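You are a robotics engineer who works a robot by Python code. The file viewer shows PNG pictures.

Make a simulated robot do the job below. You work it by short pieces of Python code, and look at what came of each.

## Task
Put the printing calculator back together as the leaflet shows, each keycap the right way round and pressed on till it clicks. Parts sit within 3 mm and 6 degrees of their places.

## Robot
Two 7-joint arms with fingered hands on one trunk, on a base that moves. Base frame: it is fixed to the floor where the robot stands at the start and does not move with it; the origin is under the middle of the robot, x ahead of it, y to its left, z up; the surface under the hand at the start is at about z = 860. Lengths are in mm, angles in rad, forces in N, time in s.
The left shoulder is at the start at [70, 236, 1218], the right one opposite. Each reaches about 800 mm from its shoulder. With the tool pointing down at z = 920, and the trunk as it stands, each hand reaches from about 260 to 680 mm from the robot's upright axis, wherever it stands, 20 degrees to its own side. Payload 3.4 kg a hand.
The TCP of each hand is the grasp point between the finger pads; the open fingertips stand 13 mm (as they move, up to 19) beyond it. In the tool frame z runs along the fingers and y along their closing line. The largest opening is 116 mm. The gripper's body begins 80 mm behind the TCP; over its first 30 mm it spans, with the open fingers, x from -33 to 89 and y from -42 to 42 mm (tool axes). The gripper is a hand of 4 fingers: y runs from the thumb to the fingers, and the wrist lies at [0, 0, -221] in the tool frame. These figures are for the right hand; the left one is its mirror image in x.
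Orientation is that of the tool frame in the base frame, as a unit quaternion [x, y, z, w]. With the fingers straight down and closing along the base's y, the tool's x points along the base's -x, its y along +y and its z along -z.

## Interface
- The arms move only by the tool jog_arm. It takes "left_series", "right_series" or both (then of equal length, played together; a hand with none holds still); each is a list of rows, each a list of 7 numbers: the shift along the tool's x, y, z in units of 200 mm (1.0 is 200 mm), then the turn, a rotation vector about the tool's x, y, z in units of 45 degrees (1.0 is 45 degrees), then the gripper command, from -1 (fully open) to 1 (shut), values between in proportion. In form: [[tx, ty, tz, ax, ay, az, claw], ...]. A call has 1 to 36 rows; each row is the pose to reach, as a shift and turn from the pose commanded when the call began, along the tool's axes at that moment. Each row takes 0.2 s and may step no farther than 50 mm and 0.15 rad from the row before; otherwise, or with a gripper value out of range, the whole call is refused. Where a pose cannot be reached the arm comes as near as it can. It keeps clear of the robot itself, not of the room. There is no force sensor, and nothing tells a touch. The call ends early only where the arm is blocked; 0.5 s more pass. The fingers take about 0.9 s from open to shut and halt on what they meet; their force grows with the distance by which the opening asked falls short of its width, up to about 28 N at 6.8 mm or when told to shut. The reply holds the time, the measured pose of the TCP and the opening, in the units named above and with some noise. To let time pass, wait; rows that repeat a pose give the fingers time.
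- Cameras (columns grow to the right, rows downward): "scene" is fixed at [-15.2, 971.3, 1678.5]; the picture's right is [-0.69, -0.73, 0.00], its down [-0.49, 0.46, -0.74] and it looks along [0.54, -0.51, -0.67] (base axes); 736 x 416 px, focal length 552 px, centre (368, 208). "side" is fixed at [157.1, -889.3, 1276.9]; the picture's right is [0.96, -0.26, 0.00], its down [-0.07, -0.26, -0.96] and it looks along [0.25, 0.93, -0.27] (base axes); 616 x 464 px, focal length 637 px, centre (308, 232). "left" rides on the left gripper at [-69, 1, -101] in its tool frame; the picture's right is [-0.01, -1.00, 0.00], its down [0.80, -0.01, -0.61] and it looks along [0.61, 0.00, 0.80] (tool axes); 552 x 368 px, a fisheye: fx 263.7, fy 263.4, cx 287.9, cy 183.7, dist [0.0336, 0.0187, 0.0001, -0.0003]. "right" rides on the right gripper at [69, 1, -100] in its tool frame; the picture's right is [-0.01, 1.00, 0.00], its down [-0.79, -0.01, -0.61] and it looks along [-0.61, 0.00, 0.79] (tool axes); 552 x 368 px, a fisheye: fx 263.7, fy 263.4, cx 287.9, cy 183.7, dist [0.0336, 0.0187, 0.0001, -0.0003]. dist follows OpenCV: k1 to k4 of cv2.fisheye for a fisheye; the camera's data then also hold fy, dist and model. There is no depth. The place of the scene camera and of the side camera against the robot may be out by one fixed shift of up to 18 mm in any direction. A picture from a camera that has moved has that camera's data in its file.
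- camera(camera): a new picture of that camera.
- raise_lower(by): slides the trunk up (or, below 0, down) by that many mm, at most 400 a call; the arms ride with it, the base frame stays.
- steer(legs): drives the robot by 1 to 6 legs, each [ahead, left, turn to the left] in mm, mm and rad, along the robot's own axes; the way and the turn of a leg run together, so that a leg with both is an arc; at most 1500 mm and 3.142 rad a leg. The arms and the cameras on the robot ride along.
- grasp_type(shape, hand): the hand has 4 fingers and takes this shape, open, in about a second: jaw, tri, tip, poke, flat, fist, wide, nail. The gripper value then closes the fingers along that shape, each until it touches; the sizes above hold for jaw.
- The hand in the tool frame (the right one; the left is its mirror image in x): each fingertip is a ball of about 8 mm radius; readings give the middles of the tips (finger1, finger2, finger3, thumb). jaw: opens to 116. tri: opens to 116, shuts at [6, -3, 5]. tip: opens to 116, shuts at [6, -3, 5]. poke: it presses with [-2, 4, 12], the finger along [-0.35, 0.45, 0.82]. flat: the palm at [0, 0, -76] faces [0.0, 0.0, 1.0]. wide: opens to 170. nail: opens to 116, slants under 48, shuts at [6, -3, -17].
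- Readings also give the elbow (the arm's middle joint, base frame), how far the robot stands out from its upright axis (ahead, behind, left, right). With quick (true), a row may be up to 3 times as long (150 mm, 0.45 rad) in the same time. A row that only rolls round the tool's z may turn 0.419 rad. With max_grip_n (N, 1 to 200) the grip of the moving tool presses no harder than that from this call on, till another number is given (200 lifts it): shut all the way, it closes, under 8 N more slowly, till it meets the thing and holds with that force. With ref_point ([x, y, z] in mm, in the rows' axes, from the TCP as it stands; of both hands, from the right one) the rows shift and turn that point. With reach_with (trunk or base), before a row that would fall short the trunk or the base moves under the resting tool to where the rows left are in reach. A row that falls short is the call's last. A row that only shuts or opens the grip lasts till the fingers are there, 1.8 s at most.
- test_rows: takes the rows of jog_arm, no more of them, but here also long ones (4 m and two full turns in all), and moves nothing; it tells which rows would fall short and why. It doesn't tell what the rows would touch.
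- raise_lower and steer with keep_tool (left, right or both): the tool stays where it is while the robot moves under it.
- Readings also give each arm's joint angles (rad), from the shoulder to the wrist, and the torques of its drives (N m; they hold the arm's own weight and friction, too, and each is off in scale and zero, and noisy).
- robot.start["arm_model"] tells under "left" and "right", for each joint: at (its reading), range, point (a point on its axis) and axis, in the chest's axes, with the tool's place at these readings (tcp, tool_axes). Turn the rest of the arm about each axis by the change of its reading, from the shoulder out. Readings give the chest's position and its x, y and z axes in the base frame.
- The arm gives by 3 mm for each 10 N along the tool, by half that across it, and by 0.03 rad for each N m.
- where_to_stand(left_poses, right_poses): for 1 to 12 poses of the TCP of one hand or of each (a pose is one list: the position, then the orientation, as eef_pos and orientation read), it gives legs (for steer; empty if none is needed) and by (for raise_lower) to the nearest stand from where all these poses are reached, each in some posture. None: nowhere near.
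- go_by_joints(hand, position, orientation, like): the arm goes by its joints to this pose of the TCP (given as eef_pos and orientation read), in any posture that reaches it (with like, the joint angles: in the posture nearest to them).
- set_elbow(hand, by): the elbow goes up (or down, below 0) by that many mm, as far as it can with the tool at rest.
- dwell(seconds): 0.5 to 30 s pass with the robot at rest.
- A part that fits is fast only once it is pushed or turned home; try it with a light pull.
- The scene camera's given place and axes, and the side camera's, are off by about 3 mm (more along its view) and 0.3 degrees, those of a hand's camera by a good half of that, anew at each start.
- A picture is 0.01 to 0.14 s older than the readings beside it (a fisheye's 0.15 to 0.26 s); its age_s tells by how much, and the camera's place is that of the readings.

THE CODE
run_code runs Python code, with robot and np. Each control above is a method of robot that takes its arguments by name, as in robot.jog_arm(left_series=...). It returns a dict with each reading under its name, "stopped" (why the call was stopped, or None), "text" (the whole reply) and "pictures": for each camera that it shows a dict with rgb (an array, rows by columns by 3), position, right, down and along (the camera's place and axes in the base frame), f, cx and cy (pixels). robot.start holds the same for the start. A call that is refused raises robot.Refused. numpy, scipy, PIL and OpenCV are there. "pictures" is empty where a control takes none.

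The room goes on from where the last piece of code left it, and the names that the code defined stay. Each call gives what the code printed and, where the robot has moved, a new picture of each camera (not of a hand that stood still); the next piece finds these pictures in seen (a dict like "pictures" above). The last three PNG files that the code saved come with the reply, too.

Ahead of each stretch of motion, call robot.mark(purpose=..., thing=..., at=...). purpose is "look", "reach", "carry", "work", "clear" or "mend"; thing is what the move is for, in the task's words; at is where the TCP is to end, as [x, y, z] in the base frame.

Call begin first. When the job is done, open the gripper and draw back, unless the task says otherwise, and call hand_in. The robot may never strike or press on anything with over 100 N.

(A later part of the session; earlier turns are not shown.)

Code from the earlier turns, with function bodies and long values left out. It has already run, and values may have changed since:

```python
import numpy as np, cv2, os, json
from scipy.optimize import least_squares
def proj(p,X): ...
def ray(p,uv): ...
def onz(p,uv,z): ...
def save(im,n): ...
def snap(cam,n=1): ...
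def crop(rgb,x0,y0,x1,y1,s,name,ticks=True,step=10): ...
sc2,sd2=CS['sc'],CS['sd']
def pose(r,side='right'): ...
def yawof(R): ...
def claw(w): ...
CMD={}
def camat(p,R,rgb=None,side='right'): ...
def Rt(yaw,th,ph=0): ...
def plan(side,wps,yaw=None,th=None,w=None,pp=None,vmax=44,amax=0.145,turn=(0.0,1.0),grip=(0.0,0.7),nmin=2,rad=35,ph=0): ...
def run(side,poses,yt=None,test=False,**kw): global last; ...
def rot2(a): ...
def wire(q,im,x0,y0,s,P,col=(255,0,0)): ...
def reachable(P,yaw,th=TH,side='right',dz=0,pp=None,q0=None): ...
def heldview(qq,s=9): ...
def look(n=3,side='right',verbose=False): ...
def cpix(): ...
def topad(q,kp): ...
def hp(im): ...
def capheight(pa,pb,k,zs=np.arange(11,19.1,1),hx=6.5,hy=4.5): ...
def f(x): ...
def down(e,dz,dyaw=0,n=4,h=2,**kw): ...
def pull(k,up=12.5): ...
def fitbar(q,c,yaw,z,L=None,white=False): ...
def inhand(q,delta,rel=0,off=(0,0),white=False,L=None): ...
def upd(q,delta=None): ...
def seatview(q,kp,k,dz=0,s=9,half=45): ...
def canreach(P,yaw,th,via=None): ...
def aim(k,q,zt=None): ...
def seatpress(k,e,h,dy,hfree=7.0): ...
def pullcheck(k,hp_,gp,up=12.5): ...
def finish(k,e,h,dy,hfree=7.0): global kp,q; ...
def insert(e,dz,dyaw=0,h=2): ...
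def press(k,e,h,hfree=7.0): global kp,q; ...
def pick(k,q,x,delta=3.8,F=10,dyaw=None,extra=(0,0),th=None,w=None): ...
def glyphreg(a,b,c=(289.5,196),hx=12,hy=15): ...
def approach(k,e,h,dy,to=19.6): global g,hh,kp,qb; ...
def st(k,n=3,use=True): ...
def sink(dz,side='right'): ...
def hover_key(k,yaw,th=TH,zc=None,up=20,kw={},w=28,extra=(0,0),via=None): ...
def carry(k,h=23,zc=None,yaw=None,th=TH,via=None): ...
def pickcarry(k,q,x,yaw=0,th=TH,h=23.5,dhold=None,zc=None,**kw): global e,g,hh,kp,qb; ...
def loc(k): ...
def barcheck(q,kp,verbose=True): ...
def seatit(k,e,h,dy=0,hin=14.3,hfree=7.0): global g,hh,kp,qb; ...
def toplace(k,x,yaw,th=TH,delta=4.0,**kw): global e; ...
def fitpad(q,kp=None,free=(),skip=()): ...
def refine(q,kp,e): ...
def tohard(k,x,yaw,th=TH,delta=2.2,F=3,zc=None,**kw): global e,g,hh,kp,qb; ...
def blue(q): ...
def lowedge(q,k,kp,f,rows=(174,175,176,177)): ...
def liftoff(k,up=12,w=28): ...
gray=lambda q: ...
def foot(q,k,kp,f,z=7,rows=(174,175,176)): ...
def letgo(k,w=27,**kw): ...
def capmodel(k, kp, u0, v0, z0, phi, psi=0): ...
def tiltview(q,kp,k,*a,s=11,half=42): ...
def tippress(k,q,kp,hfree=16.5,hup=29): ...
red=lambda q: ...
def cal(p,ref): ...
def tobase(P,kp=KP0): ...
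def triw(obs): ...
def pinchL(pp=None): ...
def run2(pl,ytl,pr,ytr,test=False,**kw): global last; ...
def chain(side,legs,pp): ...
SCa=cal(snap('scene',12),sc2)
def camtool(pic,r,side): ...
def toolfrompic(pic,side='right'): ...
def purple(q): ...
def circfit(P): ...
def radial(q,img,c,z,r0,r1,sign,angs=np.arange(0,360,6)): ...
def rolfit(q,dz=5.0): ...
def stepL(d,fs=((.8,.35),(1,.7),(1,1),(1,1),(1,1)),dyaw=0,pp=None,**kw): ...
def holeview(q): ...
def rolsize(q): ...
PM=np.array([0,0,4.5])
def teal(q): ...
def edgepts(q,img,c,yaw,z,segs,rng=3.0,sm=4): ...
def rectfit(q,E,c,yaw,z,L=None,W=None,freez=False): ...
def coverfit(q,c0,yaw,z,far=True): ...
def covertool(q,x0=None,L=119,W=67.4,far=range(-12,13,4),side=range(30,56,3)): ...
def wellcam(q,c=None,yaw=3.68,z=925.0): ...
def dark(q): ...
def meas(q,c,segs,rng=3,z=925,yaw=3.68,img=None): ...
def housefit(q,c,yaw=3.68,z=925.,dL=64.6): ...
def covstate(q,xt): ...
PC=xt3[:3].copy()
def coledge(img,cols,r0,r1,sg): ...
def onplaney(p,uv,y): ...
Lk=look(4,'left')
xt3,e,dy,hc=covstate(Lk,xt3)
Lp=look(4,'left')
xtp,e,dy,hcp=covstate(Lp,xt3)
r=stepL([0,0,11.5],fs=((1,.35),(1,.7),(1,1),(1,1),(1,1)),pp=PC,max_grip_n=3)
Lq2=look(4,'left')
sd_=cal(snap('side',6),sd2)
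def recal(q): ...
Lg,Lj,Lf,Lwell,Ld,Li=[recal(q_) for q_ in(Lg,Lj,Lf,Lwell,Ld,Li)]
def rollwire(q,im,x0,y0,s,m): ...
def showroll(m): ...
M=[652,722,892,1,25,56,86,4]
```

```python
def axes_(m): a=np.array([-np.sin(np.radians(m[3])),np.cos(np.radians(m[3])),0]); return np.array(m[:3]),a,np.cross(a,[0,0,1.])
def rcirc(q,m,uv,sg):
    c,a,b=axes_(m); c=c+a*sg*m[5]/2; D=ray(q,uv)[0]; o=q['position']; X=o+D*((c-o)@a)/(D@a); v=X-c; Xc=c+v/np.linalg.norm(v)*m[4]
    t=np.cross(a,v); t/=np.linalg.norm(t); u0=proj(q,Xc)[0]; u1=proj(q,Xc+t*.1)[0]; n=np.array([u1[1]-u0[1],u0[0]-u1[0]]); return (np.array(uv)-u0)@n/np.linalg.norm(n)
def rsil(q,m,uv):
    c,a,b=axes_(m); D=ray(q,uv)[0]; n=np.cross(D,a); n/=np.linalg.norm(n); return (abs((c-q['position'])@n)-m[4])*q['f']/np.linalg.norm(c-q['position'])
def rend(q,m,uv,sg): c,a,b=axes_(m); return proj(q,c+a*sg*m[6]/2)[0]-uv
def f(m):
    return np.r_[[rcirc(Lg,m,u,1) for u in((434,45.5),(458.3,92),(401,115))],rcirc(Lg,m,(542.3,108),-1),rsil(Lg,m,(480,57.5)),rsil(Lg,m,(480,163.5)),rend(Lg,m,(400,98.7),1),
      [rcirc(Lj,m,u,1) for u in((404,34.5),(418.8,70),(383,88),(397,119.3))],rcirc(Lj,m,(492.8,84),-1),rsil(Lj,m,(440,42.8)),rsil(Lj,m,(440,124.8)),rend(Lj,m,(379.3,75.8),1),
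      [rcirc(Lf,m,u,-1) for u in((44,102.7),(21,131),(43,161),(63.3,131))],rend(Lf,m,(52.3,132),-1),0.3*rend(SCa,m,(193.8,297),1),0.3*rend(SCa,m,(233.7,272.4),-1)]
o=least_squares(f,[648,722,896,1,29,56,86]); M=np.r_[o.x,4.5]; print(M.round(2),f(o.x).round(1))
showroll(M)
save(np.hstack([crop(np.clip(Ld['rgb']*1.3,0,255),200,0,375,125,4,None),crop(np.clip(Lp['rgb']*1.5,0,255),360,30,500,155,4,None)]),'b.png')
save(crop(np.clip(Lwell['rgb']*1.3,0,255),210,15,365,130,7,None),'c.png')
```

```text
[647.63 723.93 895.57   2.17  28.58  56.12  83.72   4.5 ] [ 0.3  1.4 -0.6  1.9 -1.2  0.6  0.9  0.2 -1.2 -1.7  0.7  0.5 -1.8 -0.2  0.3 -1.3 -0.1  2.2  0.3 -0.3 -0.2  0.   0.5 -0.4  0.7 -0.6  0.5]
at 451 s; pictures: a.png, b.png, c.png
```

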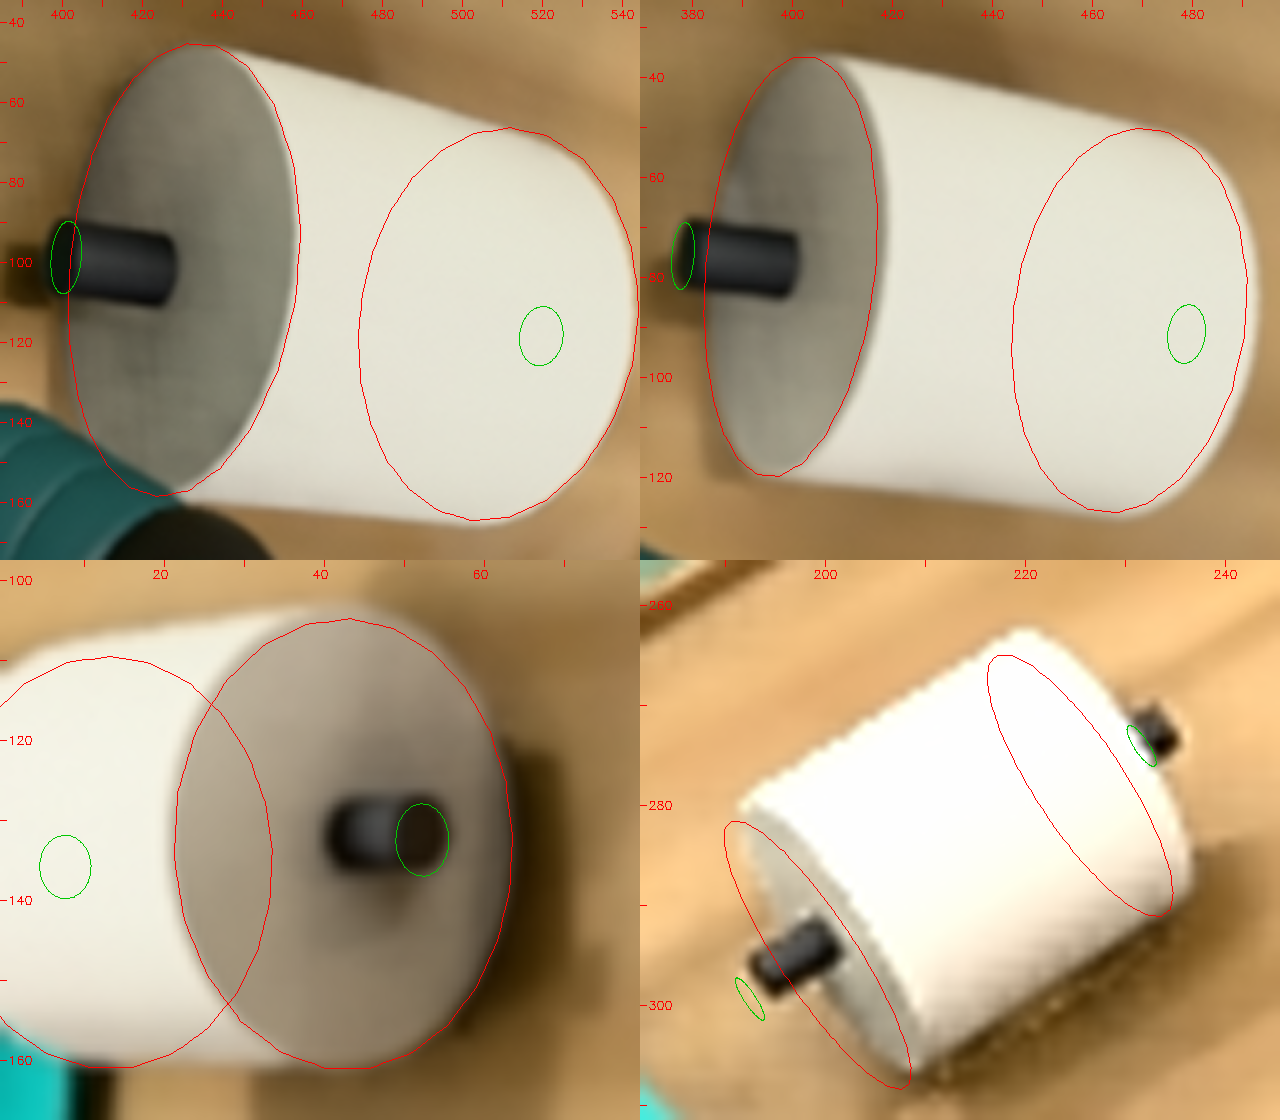

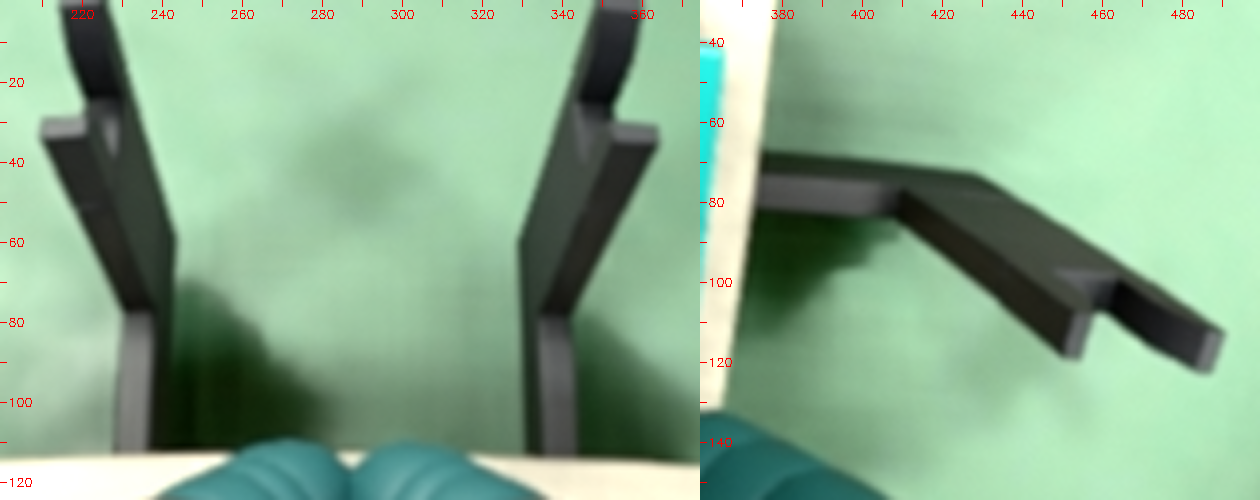

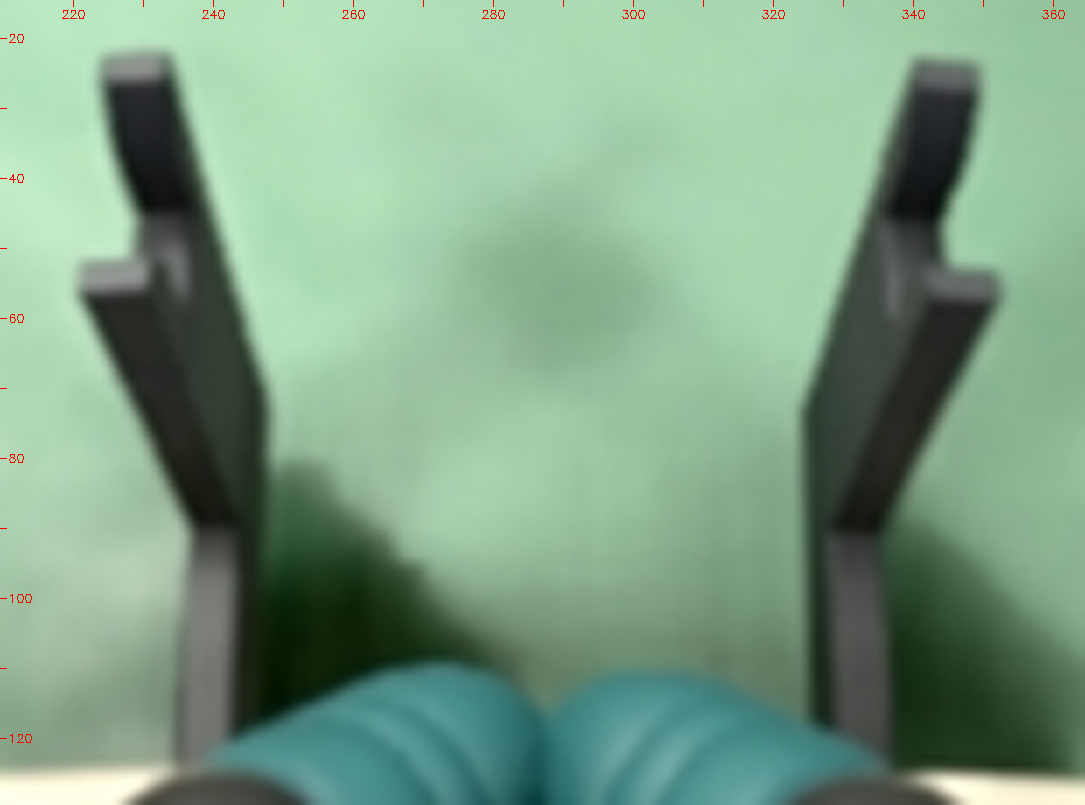

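```python
for k,v in dict(LF=[(Lwell,(225.8,54)),(Lp,(453,112.5))],LR=[(Lwell,(229,24)),(Lp,(487,117.3))],slot=[(Lwell,(233,45)),(Lp,(462.7,103))]).items():
    X,r_=triw(v); print(k,X.round(1),r_,'well frame',((X[:2]-[603.3,447.1])@rot2(3.62)).round(1))
for z in (938,940,942):
    P=onz(Lwell,[(229,24),(225.8,54),(344.7,25.3),(347,55.5),(230.7,54),(221,54),(342,55.5),(352.3,55.5)],z); print(z,((P[:,:2]-[603.3,447.1])@rot2(3.62)).round(1).tolist())
print('pin',((onz(Lwell,[(284.9,195.4)],909)[:,:2]-[603.3,447.1])@rot2(3.62)).round(1))
P=onz(Lwell,[(233,45),(339.8,45.7)],922); print(((P[:,:2]-[603.3,447.1])@rot2(3.62)).round(1))
save(crop(sd_['rgb'],355,190,400,240,20,None),'a.png')
# finger shape from the parked right hand (open wide) and the left hand
sd_=cal(snap('side',10),sd2); save(np.hstack([crop(sd_['rgb'],300,130,400,230,8,None)]),'b.png')
```

```text
LF [679.4 486.1 936.1] [0.8 2.6 2.3 0.1] well frame [78.4 34.1]
LR [700.3 487.2 936.7] [0.7 1.9 1.7 0.1] well frame [99.3 33.9]
slot [695.7 487.2 920.1] [0.6 1.9 1.7 0.1] well frame [94.7 34.2]
938 [[99.8, 34.1], [79.0, 34.2], [99.6, -33.1], [78.6, -32.9], [78.8, 31.4], [79.2, 36.9], [78.4, -30.1], [78.9, -36.0]]
940 [[98.3, 33.6], [77.8, 33.7], [98.1, -32.5], [77.4, -32.4], [77.6, 30.9], [78.0, 36.4], [77.2, -29.6], [77.7, -35.4]]
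942 [[96.8, 33.0], [76.6, 33.1], [96.6, -32.0], [76.3, -31.9], [76.4, 30.4], [76.8, 35.8], [76.0, -29.1], [76.5, -34.9]]
pin [[1.4 0.9]]
[[ 95.   34.2]
 [ 95.1 -32.9]]
at 451 s; pictures: a.png, b.png
```

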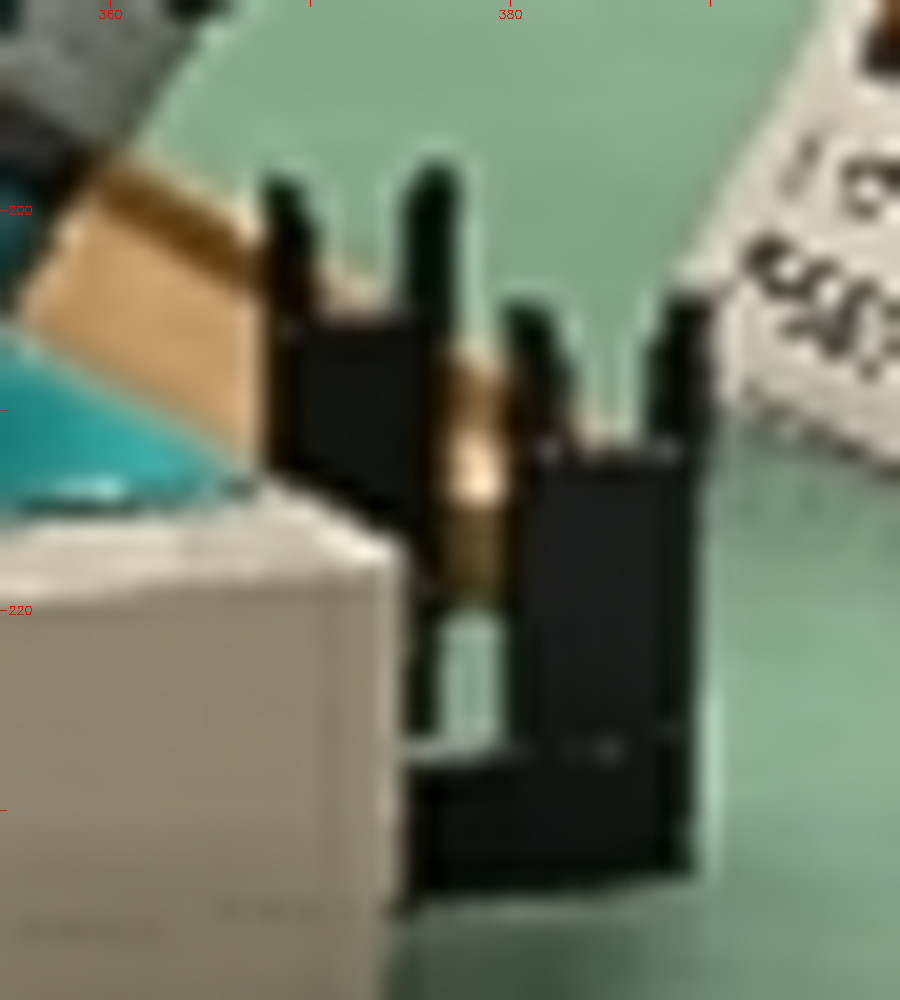

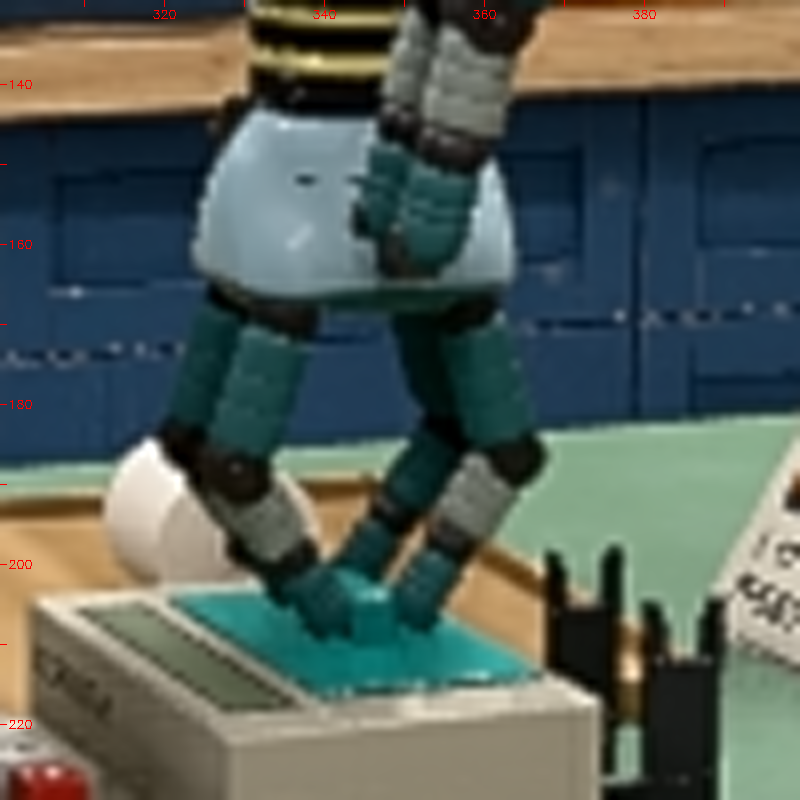

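```python
FORK=np.array([691.6,452.9,926.0]); ROLL=np.array([647.6,723.9,895.6])
for dz in(-70,-90,-110):
    print(dz,reachable(FORK+[0,0,1.5],93.6,8,side='left',dz=dz,pp=PM),reachable(FORK+[0,0,55],93.6,8,side='left',dz=dz,pp=PM)[1:],reachable(ROLL,92.2,8,side='left',dz=dz,pp=PM))
c=CMD['left']; p0=pinchL(PM)
first=[(c['p']-[0,0,2],c['R'],c['c']),(c['p']-[0,0,2],c['R'],claw(26))]
sv=dict(c); c['c']=claw(26)
ps,yt=plan('left',[p0+[0,2,50],ROLL+[0,0,122]],yaw=92.2,th=8,w=74,pp=PM,turn=(0.15,1),grip=(0.2,0.8),vmax=40,rad=40); c.update(sv)
t=run('left',first+ps,yt,test=True); print(len(ps),t[:200]); assert 'every row is in reach' in t
robot.mark(purpose='reach',thing='paper roll',at=[round(float(v),1) for v in ROLL+[0,0,1.5]-Rt(92.2,8)@PM])
r=run('left',first+ps,yt,max_grip_n=12)
r=robot.raise_lower(by=-90); last=r
for s_ in('right','left'): CMD[s_]['p']=CMD[s_]['p']+[0,0,-90]
print(CMD['left']['p'].round(1),pose(r,'left')[0],pose(r,'right')[0],r['left_fingertips'],r['chest position'])
Lr=look(4,'left'); im=crop(Lr['rgb'],180,20,400,240,4,None); save(rollwire(Lr,im,180,20,4,M),'a.png')
```

```text
-70 (array([ 1.45,  0.08, -1.57,  0.64, -1.52,  1.39,  0.56]), np.float64(0.0), 566) (np.float64(0.0), 562) (array([ 1.38,  0.75, -1.58,  0.97, -1.47,  1.35,  0.18]), np.float64(0.0), 538)
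-90 (array([ 1.48,  0.09, -1.56,  0.67, -1.51,  1.42,  0.58]), np.float64(0.0), 564) (np.float64(0.0), 562) (array([ 1.42,  0.77, -1.57,  1.  , -1.47,  1.39,  0.2 ]), np.float64(0.0), 534)
-110 (array([ 1.51,  0.1 , -1.55,  0.69, -1.5 ,  1.46,  0.59]), np.float64(0.0), 562) (np.float64(0.0), 562) (array([ 1.45,  0.78, -1.56,  1.02, -1.46,  1.43,  0.21]), np.float64(0.0), 532)
11 every row is in reach
t 455.6 rows 13 tcp [ 645.9  724.  1023. ] err [-1.7 -0.5  0.9] rot err [ 0.13  0.07 -0.01] w 74.3 chest z 1288.3
[647.6 724.5 932.1] [646.1 723.3 935.3] [ 589.7  165.1 1006. ] [[-18.9, 45.2, 5.5], [18.8, 44.9, 4.6], [18.9, -44.7, 4.8], [-18.3, -45.0, 4.9]] [84.1, 365.8, 1199.3]
at 457 s; pictures: scene, right, left, side, a.png
```

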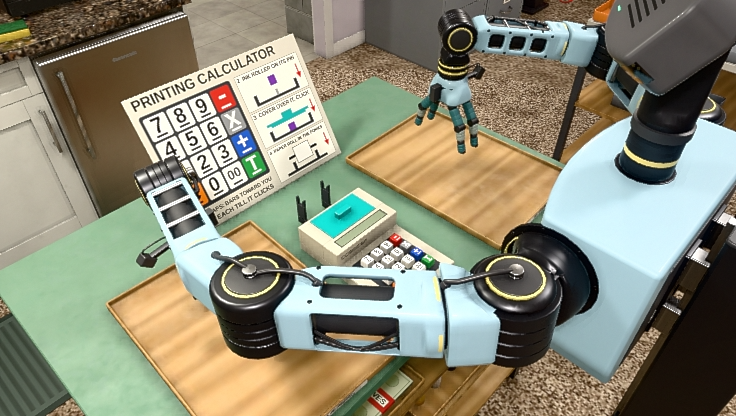

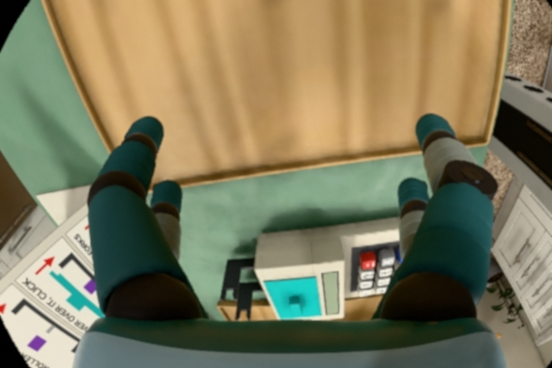

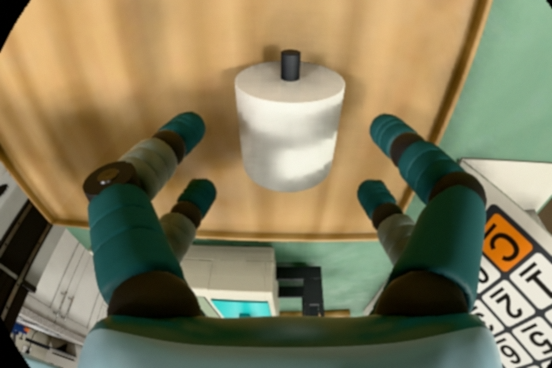

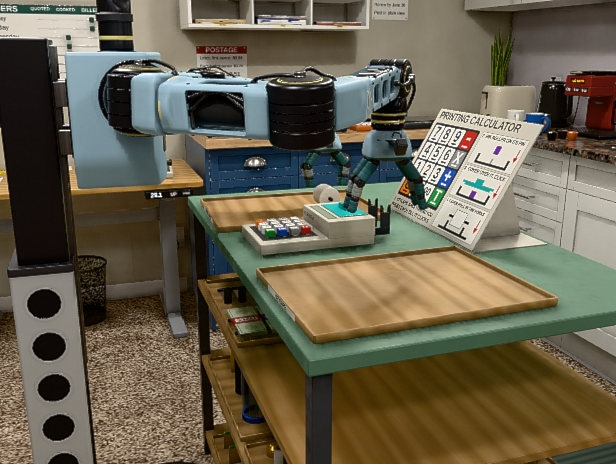

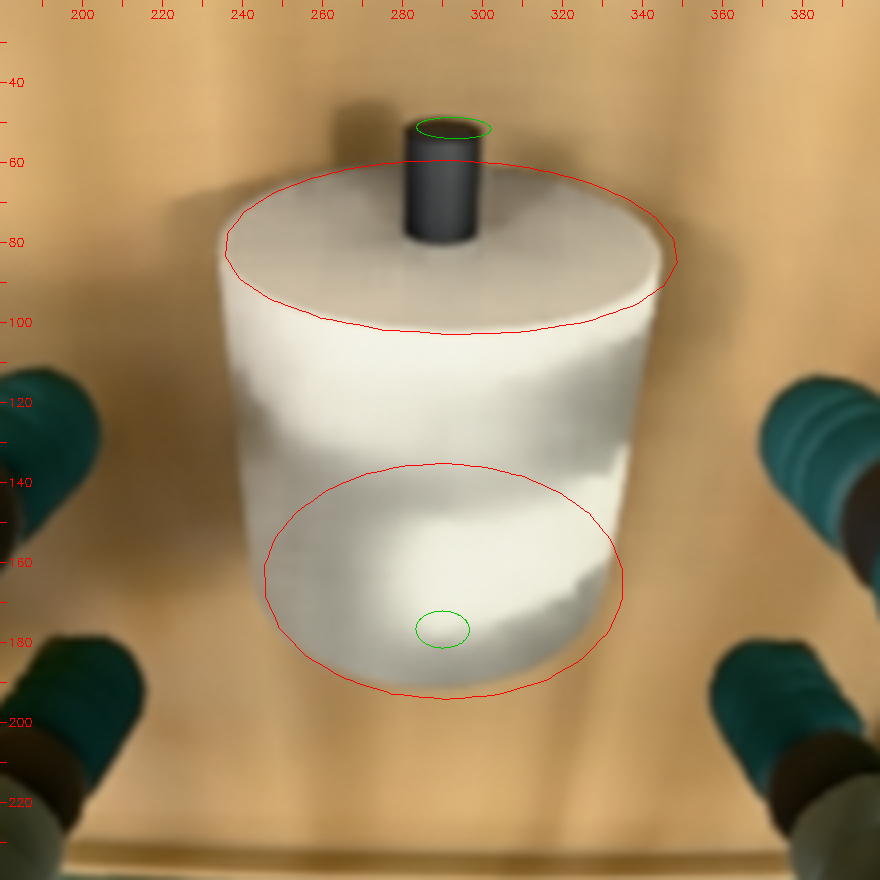

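```python
def f2(x,q=Lr):
    m=np.r_[x[:4],28.4,x[4],x[5]]
    return np.r_[[rcirc(q,m,u,1) for u in((234.3,82),(344.7,84.5),(290,102.3),(270,61.7),(310,62.3))],rcirc(q,m,(288,191.2),-1),rsil(q,m,(239,135)),rsil(q,m,(336.3,135)),rend(q,m,(290.3,51.5),1),0.5*(x[4]-56.5),0.5*(x[5]-84)]
o=least_squares(f2,[*M[:4],56.5,84]); print(o.x.round(2),f2(o.x).round(1)); M2=np.r_[o.x[:4],28.4,o.x[4:],4.6]
pm=Lr['tcp']+Lr['R']@PM; print(pm.round(2),yawof(Lr['R']))
T=np.r_[M2[:2],(M2[2]+895.6)/2+1.0]; d=T-pm; dy=M2[3]+90-yawof(Lr['R']); print(d.round(2),dy)
r=stepL(d,fs=((.4,.2),(.8,.5),(1,.8),(1,1),(1,1)),dyaw=dy,pp=PM)
c=CMD['left']; r=run('left',[(c['p'],c['R'],1.0)]*3,max_grip_n=14); print(r['left_fingertips'],r['left_joint torques'])
Ls=look(4,'left'); pm=Ls['tcp']+Ls['R']@PM; print(pm.round(2)); im=crop(Ls['rgb'],180,40,400,260,4,None); save(rollwire(Ls,im,180,40,4,M2),'a.png')
```

```text
[645.78 722.94 892.9    1.24  55.57  83.88] [-0.  -0.3  0.2  0.6 -0.1  0.2  0.4  0.1  0.1 -0.  -0.5 -0.1]
[645.88 722.67 929.75] 92.24718840551934
[ -0.11   0.26 -34.5 ] -1.0103128320050558
t 458.3 rows 5 tcp [646.1 724.9 899.3] err [-1.4  0.1  1.7] rot err [0.05 0.1  0.18] w 74.3 chest z 1199.4
t 460.1 rows 3 tcp [646.2 724.7 899.1] err [-1.3 -0.1  1.5] rot err [0.05 0.1  0.18] w 51.2 chest z 1199.4
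[[-19.1, 34.9, 5.0], [18.8, 34.9, 4.3], [19.3, -33.3, 4.3], [-17.9, -31.8, 4.6]] [13.15, 1.95, 4.98, 0.07, 0.05, 0.11, -0.04]
[646.62 724.01 894.57]
at 460 s; pictures: scene, left, side, a.png
```

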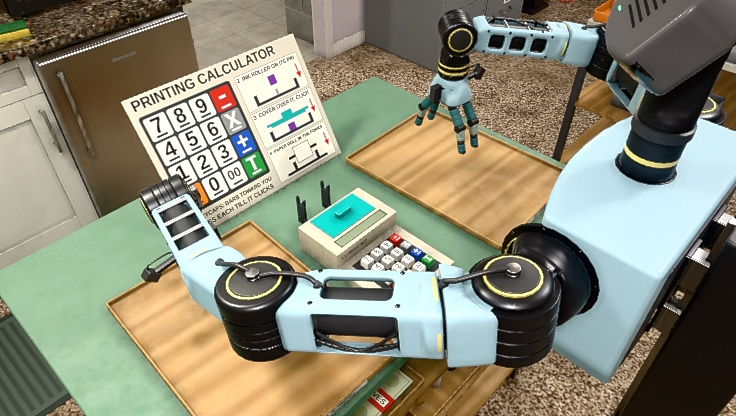

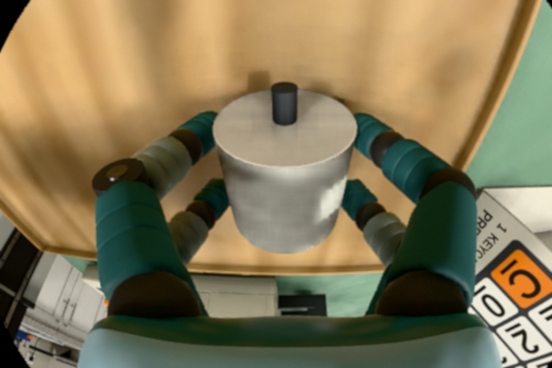

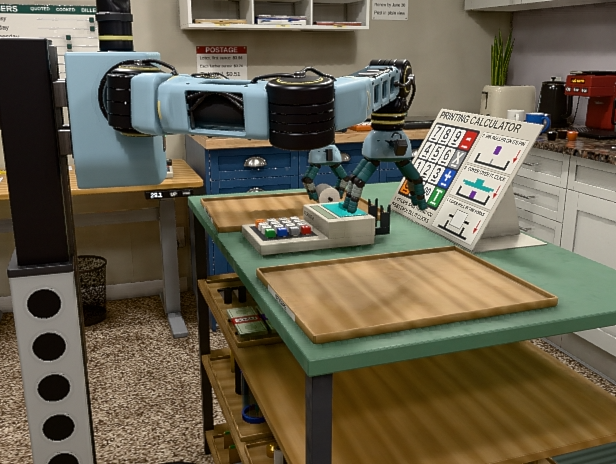

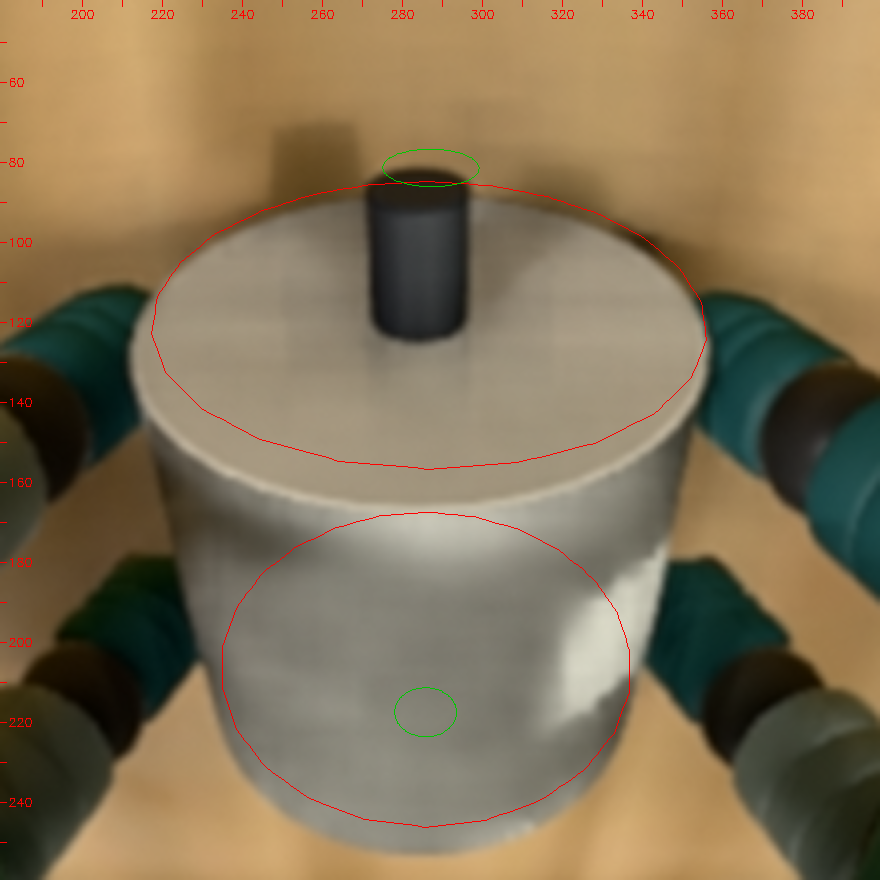

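```python
def rollfit(q,P,x0,R_=28.5):
    def f3(x):
        m=np.r_[x[:4],R_,x[4],x[5]]
        return np.r_[[rcirc(q,m,u,1) for u in P['face']],rcirc(q,m,P['far'],-1),[rsil(q,m,u) for u in P['sil']],rend(q,m,P['end'],1),0.5*(x[4]-56.5),0.5*(x[5]-84)]
    o=least_squares(f3,x0); return np.r_[o.x[:4],R_,o.x[4:],4.6],f3(o.x).round(1)
PR=dict(face=((211.7,128),(357,130),(285,166.3),(255,92),(315,92.3)),far=(283,253),sil=((226,190),(343.7,190)),end=(284,87))
M3,rs=rollfit(Ls,PR,np.r_[M2[:4],56,84]); print(M3.round(2),rs)
PRL=Ls['R'].T@(M3[:3]-Ls['tcp']); rel=M3[3]+90-yawof(Ls['R']); print('roll centre in the tool',PRL.round(2),'rel yaw',rel,'balls over axis',(pm[2]-M3[2]).round(2))
p0=pinchL(PRL); yw=93.62-rel; T=np.r_[FORK[:2]+[1.3,0.5],984]
robot.mark(purpose='carry',thing='paper roll',at=[round(float(v),1) for v in FORK-Rt(yw,8)@PRL])
ps,yt=plan('left',[[p0[0],p0[1]-5,975],[T[0]-3,T[1]+40,993],T],yaw=yw,th=8,pp=PRL,vmax=34,rad=45)
t=run('left',ps+[(np.r_[T[:2],922]-ps[-1][1]@PRL,ps[-1][1],1.0)],yt,test=True); print(len(ps),t[:300]); assert 'every row is in reach' in t
r=run('left',ps,yt); r=sink(9,'left'); print(r['left_fingertips'],r['left_joint angles'],r['left_joint torques'])
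Lt=look(4,'left'); save(crop(Lt['rgb'],180,0,400,260,4,None),'a.png')
sd_=cal(snap('side',6),sd2); save(crop(sd_['rgb'],340,150,420,240,11,None),'b.png')
```

```text
[645.04 723.25 897.35   1.78  28.5   54.9   82.64   4.6 ] [-0.7 -0.7 -0.3 -0.2  0.1  0.7 -0.3 -0.2  0.1 -0.3 -0.8 -0.7]
roll centre in the tool [1.1  1.6  1.84] rel yaw 0.4581719249346605 balls over axis -2.79
14 every row is in reach
t 464.1 rows 14 tcp [694.5 455.  987.1] err [0.1 0.2 1.4] rot err [0.13 0.15 0.08] w 50.7 chest z 1199.9
t 465.2 rows 5 tcp [693.7 455.5 978.5] err [-0.7  0.7  1.8] rot err [0.13 0.15 0.08] w 50.7 chest z 1199.9
[[-19.1, 34.9, 5.0], [18.8, 34.9, 4.3], [19.3, -33.3, 4.3], [-19.0, -32.5, 3.8]] [1.566, 0.094, -1.553, 0.681, -1.473, 1.501, 0.588] [15.63, 0.86, 4.34, 0.18, 0.15, 0.0, -0.08]
at 465 s; pictures: scene, left, side, a.png, b.png
```

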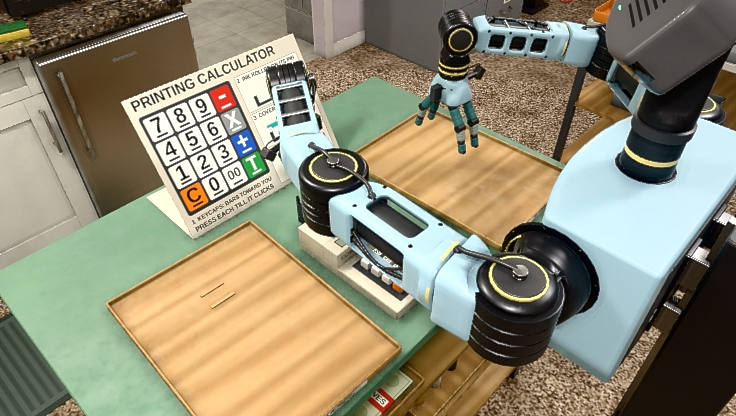

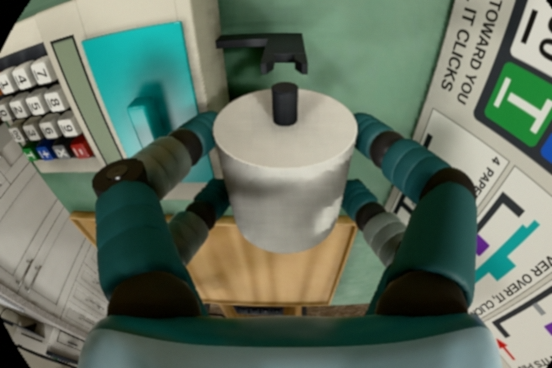

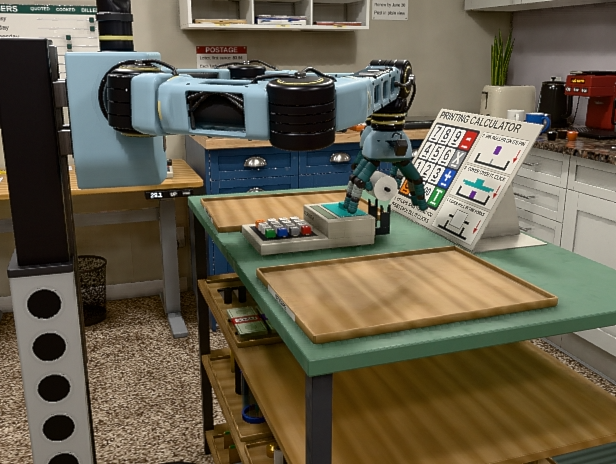

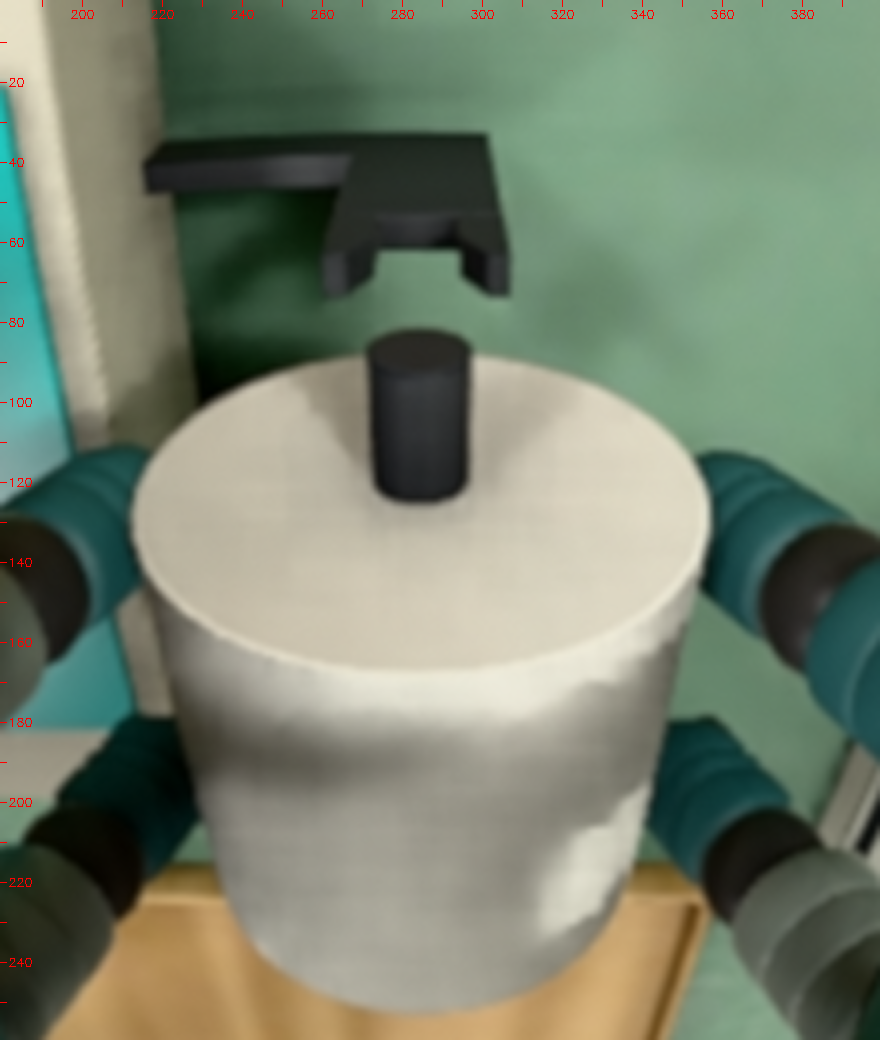

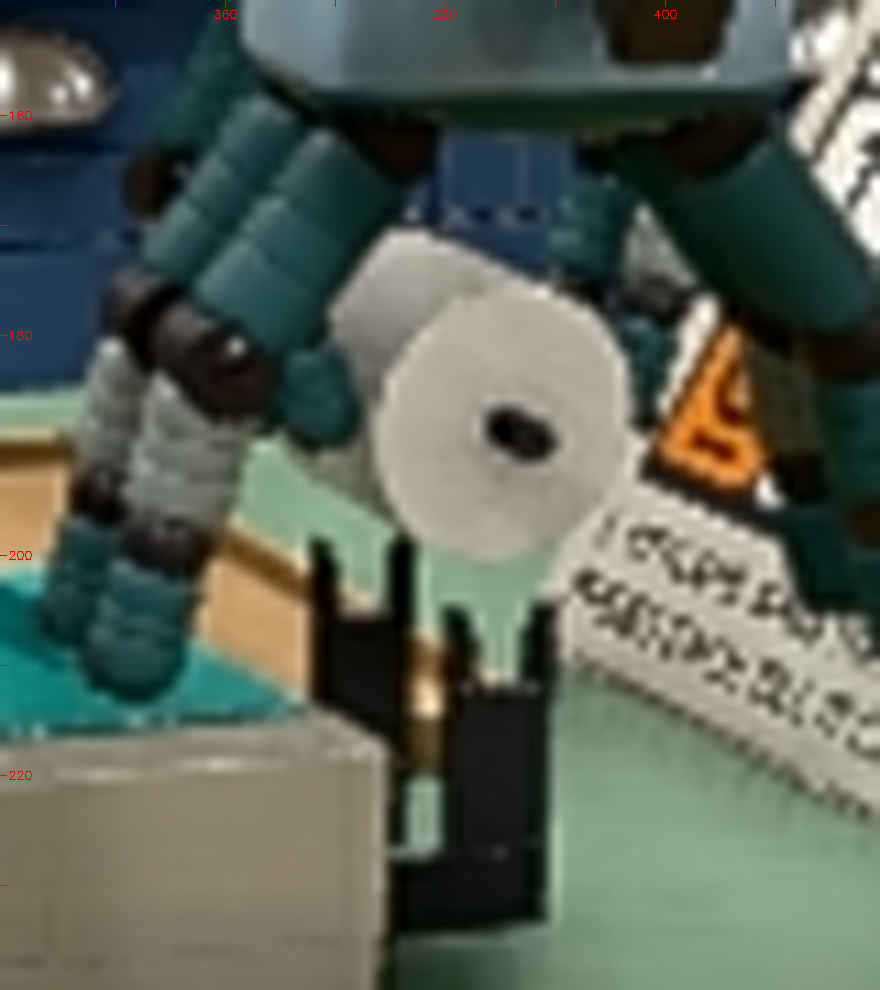

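```python
Rw=rot2(3.62)
def rollstate(q,tips,slot=None):
    for R_ in(28.3,29.0):
        m,rs=rollfit(q,PR,np.r_[q['tcp']+q['R']@PRL,3.6,56,84],R_); fc=((m[:2]-FORK[:2])@Rw); print('R',R_,'centre vs nominal',fc.round(2),'z %.1f yaw %.2f L %.1f near face y %.2f far face y %.2f'%(m[2],m[3],m[5],fc[1]+m[5]/2,fc[1]-m[5]/2))
    for z in(937,939,941):
        P=(onz(q,tips,z)[:,:2]-FORK[:2])@Rw; print('tips at z',z,P.round(2).tolist(),'mid x %.2f width %.2f'%(P[:,0].mean(),P[1,0]-P[0,0]))
    if slot:
        for z in(920,922): P=(onz(q,slot,z)[:,:2]-FORK[:2])@Rw; print('slot at z',z,P.round(2).tolist(),'mid x %.2f'%P[:,0].mean())
PR=dict(face=((212.3,128),(357.3,130),(285,167.3),(255,92),(315,92.3)),far=(283,253),sil=((226,190),(343.7,190)),end=(284.3,87.3))
rollstate(Lt,[(260.3,73.5),(306.9,73.5)],[(273,61.7),(294.7,61.7)])
for z in (938,940): 
    P=(onz(Lwell,[(229,21.7),(225.8,56.5),(344.7,23),(347,58)],z)[:,:2]-FORK[:2])@Rw; print(z,P.round(1).tolist())
hx=onz(Lt,[(83.5,39),(181,21.5)],926.5); print('cover near corners',((hx[:,:2]-FORK[:2])@Rw).round(1),'(expected x -121.8, -55.2; y 59)')
```

```text
R 28.3 centre vs nominal [1.14 0.42] z 977.8 yaw 3.56 L 54.4 near face y 27.62 far face y -26.78
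R 29.0 centre vs nominal [ 1.1  -1.13] z 975.8 yaw 3.56 L 55.1 near face y 26.41 far face y -28.68
tips at z 937 [[-11.94, 30.87], [12.06, 30.89]] mid x 0.06 width 23.99
tips at z 939 [[-11.72, 31.66], [11.91, 31.67]] mid x 0.10 width 23.63
tips at z 941 [[-11.49, 32.44], [11.77, 32.45]] mid x 0.14 width 23.26
slot at z 920 [[-6.24, 31.44], [6.07, 31.44]] mid x -0.09
slot at z 922 [[-6.12, 32.12], [6.02, 32.13]] mid x -0.05
938 [[13.1, 34.0], [-11.1, 33.8], [12.8, -33.4], [-11.5, -33.1]]
940 [[11.5, 33.5], [-12.3, 33.3], [11.3, -32.9], [-12.7, -32.5]]
cover near corners [[-118.9   60.6]
 [ -53.6   59.5]] (expected x -121.8, -55.2; y 59)
at 465 s; pictures: none, as the robot has not moved
```

```python
r=stepL([-1.15,1.3,-29],fs=((.7,.08),(1,.2),(1,.35),(1,.55),(1,.8),(1,1),(1,1),(1,1)),pp=PRL); print(r['left_fingertips'],r['left_joint torques'])
Lu=look(4,'left'); save(crop(Lu['rgb'],180,20,400,270,4,None),'a.png'); print(Lu['tcp'])
sd_=cal(snap('side',6),sd2); save(crop(sd_['rgb'],350,175,410,240,14,None),'b.png')
```

```text
t 466.9 rows 8 tcp [692.5 456.4 949.9] err [-0.8  0.3  2.2] rot err [0.13 0.15 0.08] w 50.7 chest z 1199.9
[[-19.1, 34.9, 5.0], [18.8, 34.9, 4.3], [19.3, -33.3, 4.3], [-19.0, -32.5, 3.8]] [15.49, 0.92, 4.41, 0.52, 0.09, -0.08, -0.03]
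[692.61128555 455.78549878 949.63850526]
at 467 s; pictures: scene, left, side, a.png, b.png
```

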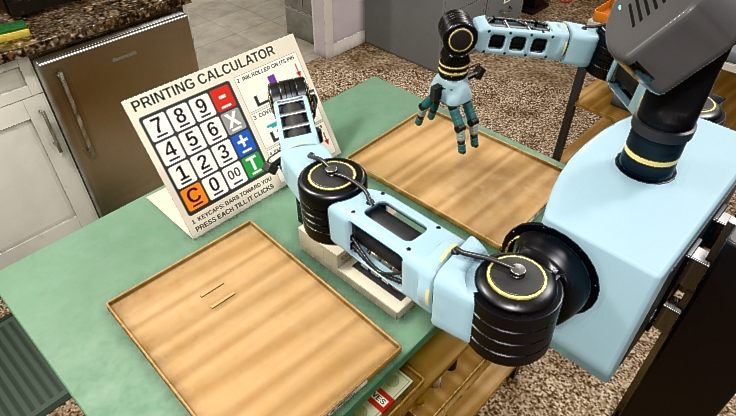

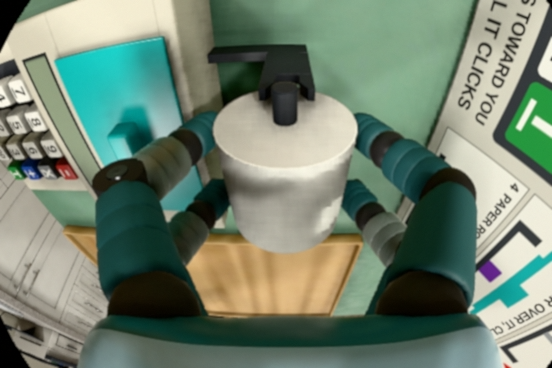

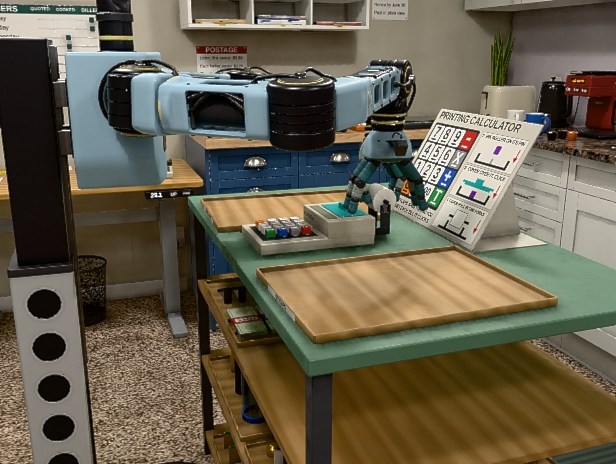

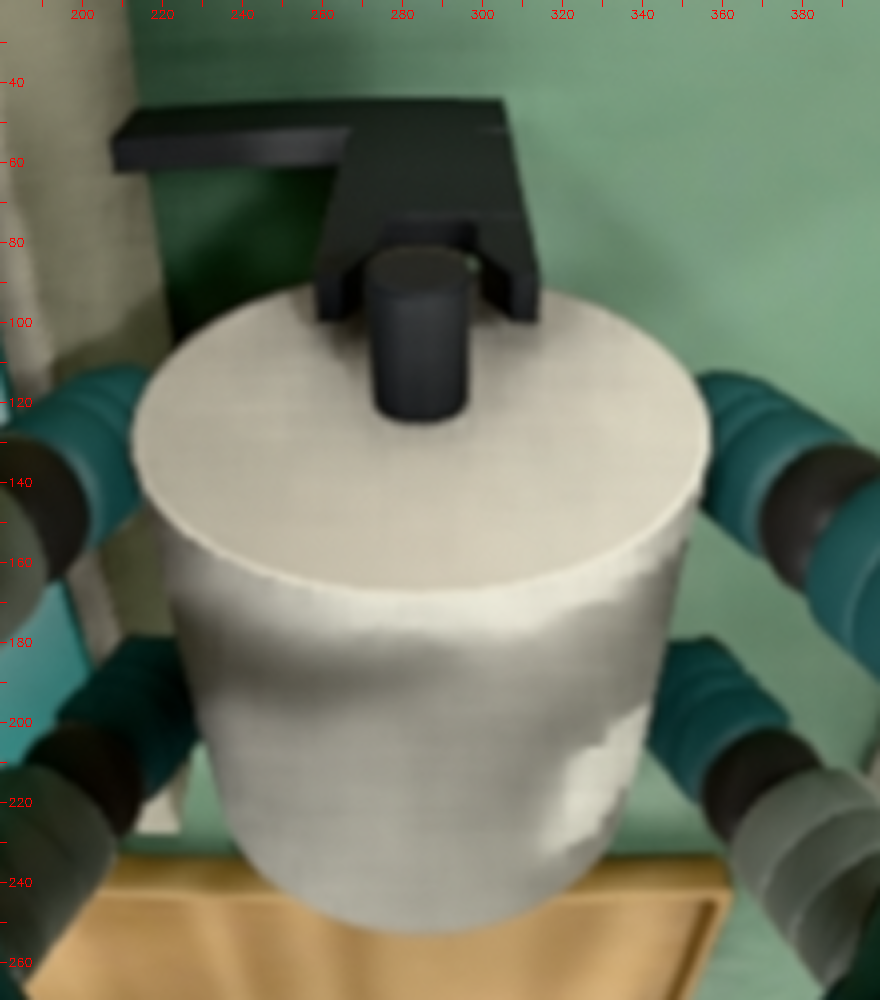

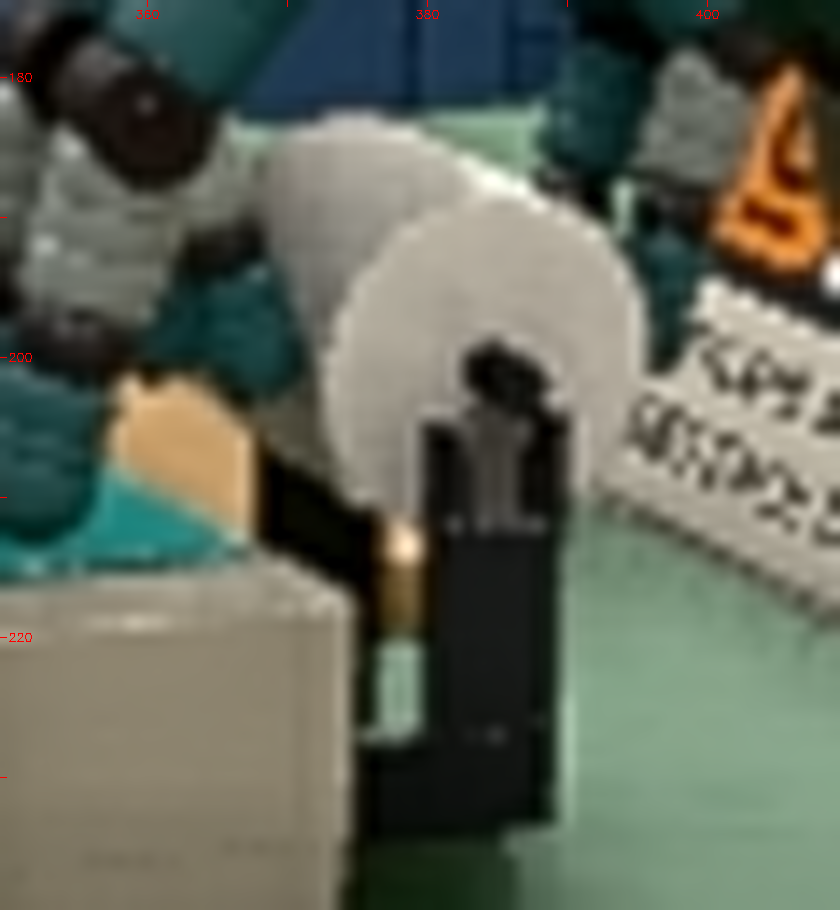

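```python
rollstate(Lu,[(258.3,100),(314.2,100)])
r=stepL([0.9,0.2,-22.5],fs=((.7,.15),(1,.35),(1,.6),(1,.82),(1,.95),(1,1),(1,1),(1,1)),pp=PRL); print(r['left_fingertips'],r['left_joint torques'])
Lv=look(4,'left'); save(crop(Lv['rgb'],180,20,400,270,4,None),'a.png'); print(Lv['tcp'])
sd_=cal(snap('side',6),sd2); save(crop(sd_['rgb'],350,175,410,240,14,None),'b.png')
```

```text
R 28.3 centre vs nominal [-0.36  1.99] z 948.7 yaw 3.55 L 54.4 near face y 29.16 far face y -25.19
R 29.0 centre vs nominal [-0.39  0.43] z 946.7 yaw 3.55 L 55.0 near face y 27.95 far face y -27.09
tips at z 937 [[-11.68, 31.69], [12.08, 31.79]] mid x 0.20 width 23.77
tips at z 939 [[-11.43, 32.72], [11.87, 32.81]] mid x 0.22 width 23.30
tips at z 941 [[-11.17, 33.74], [11.66, 33.83]] mid x 0.24 width 22.83
t 468.6 rows 8 tcp [692.8 455.8 930. ] err [-1.4 -0.5  4.8] rot err [-0.36  0.15  0.24] w 50.7 chest z 1199.3
[[-19.1, 34.9, 5.0], [18.8, 34.9, 4.3], [19.3, -33.3, 4.3], [-18.0, -32.5, 4.2]] [12.17, 0.48, 2.76, 0.36, -0.09, 0.1, 0.0]
[693.04119068 455.43236005 929.51865283]
at 469 s; pictures: scene, left, side, a.png, b.png
```

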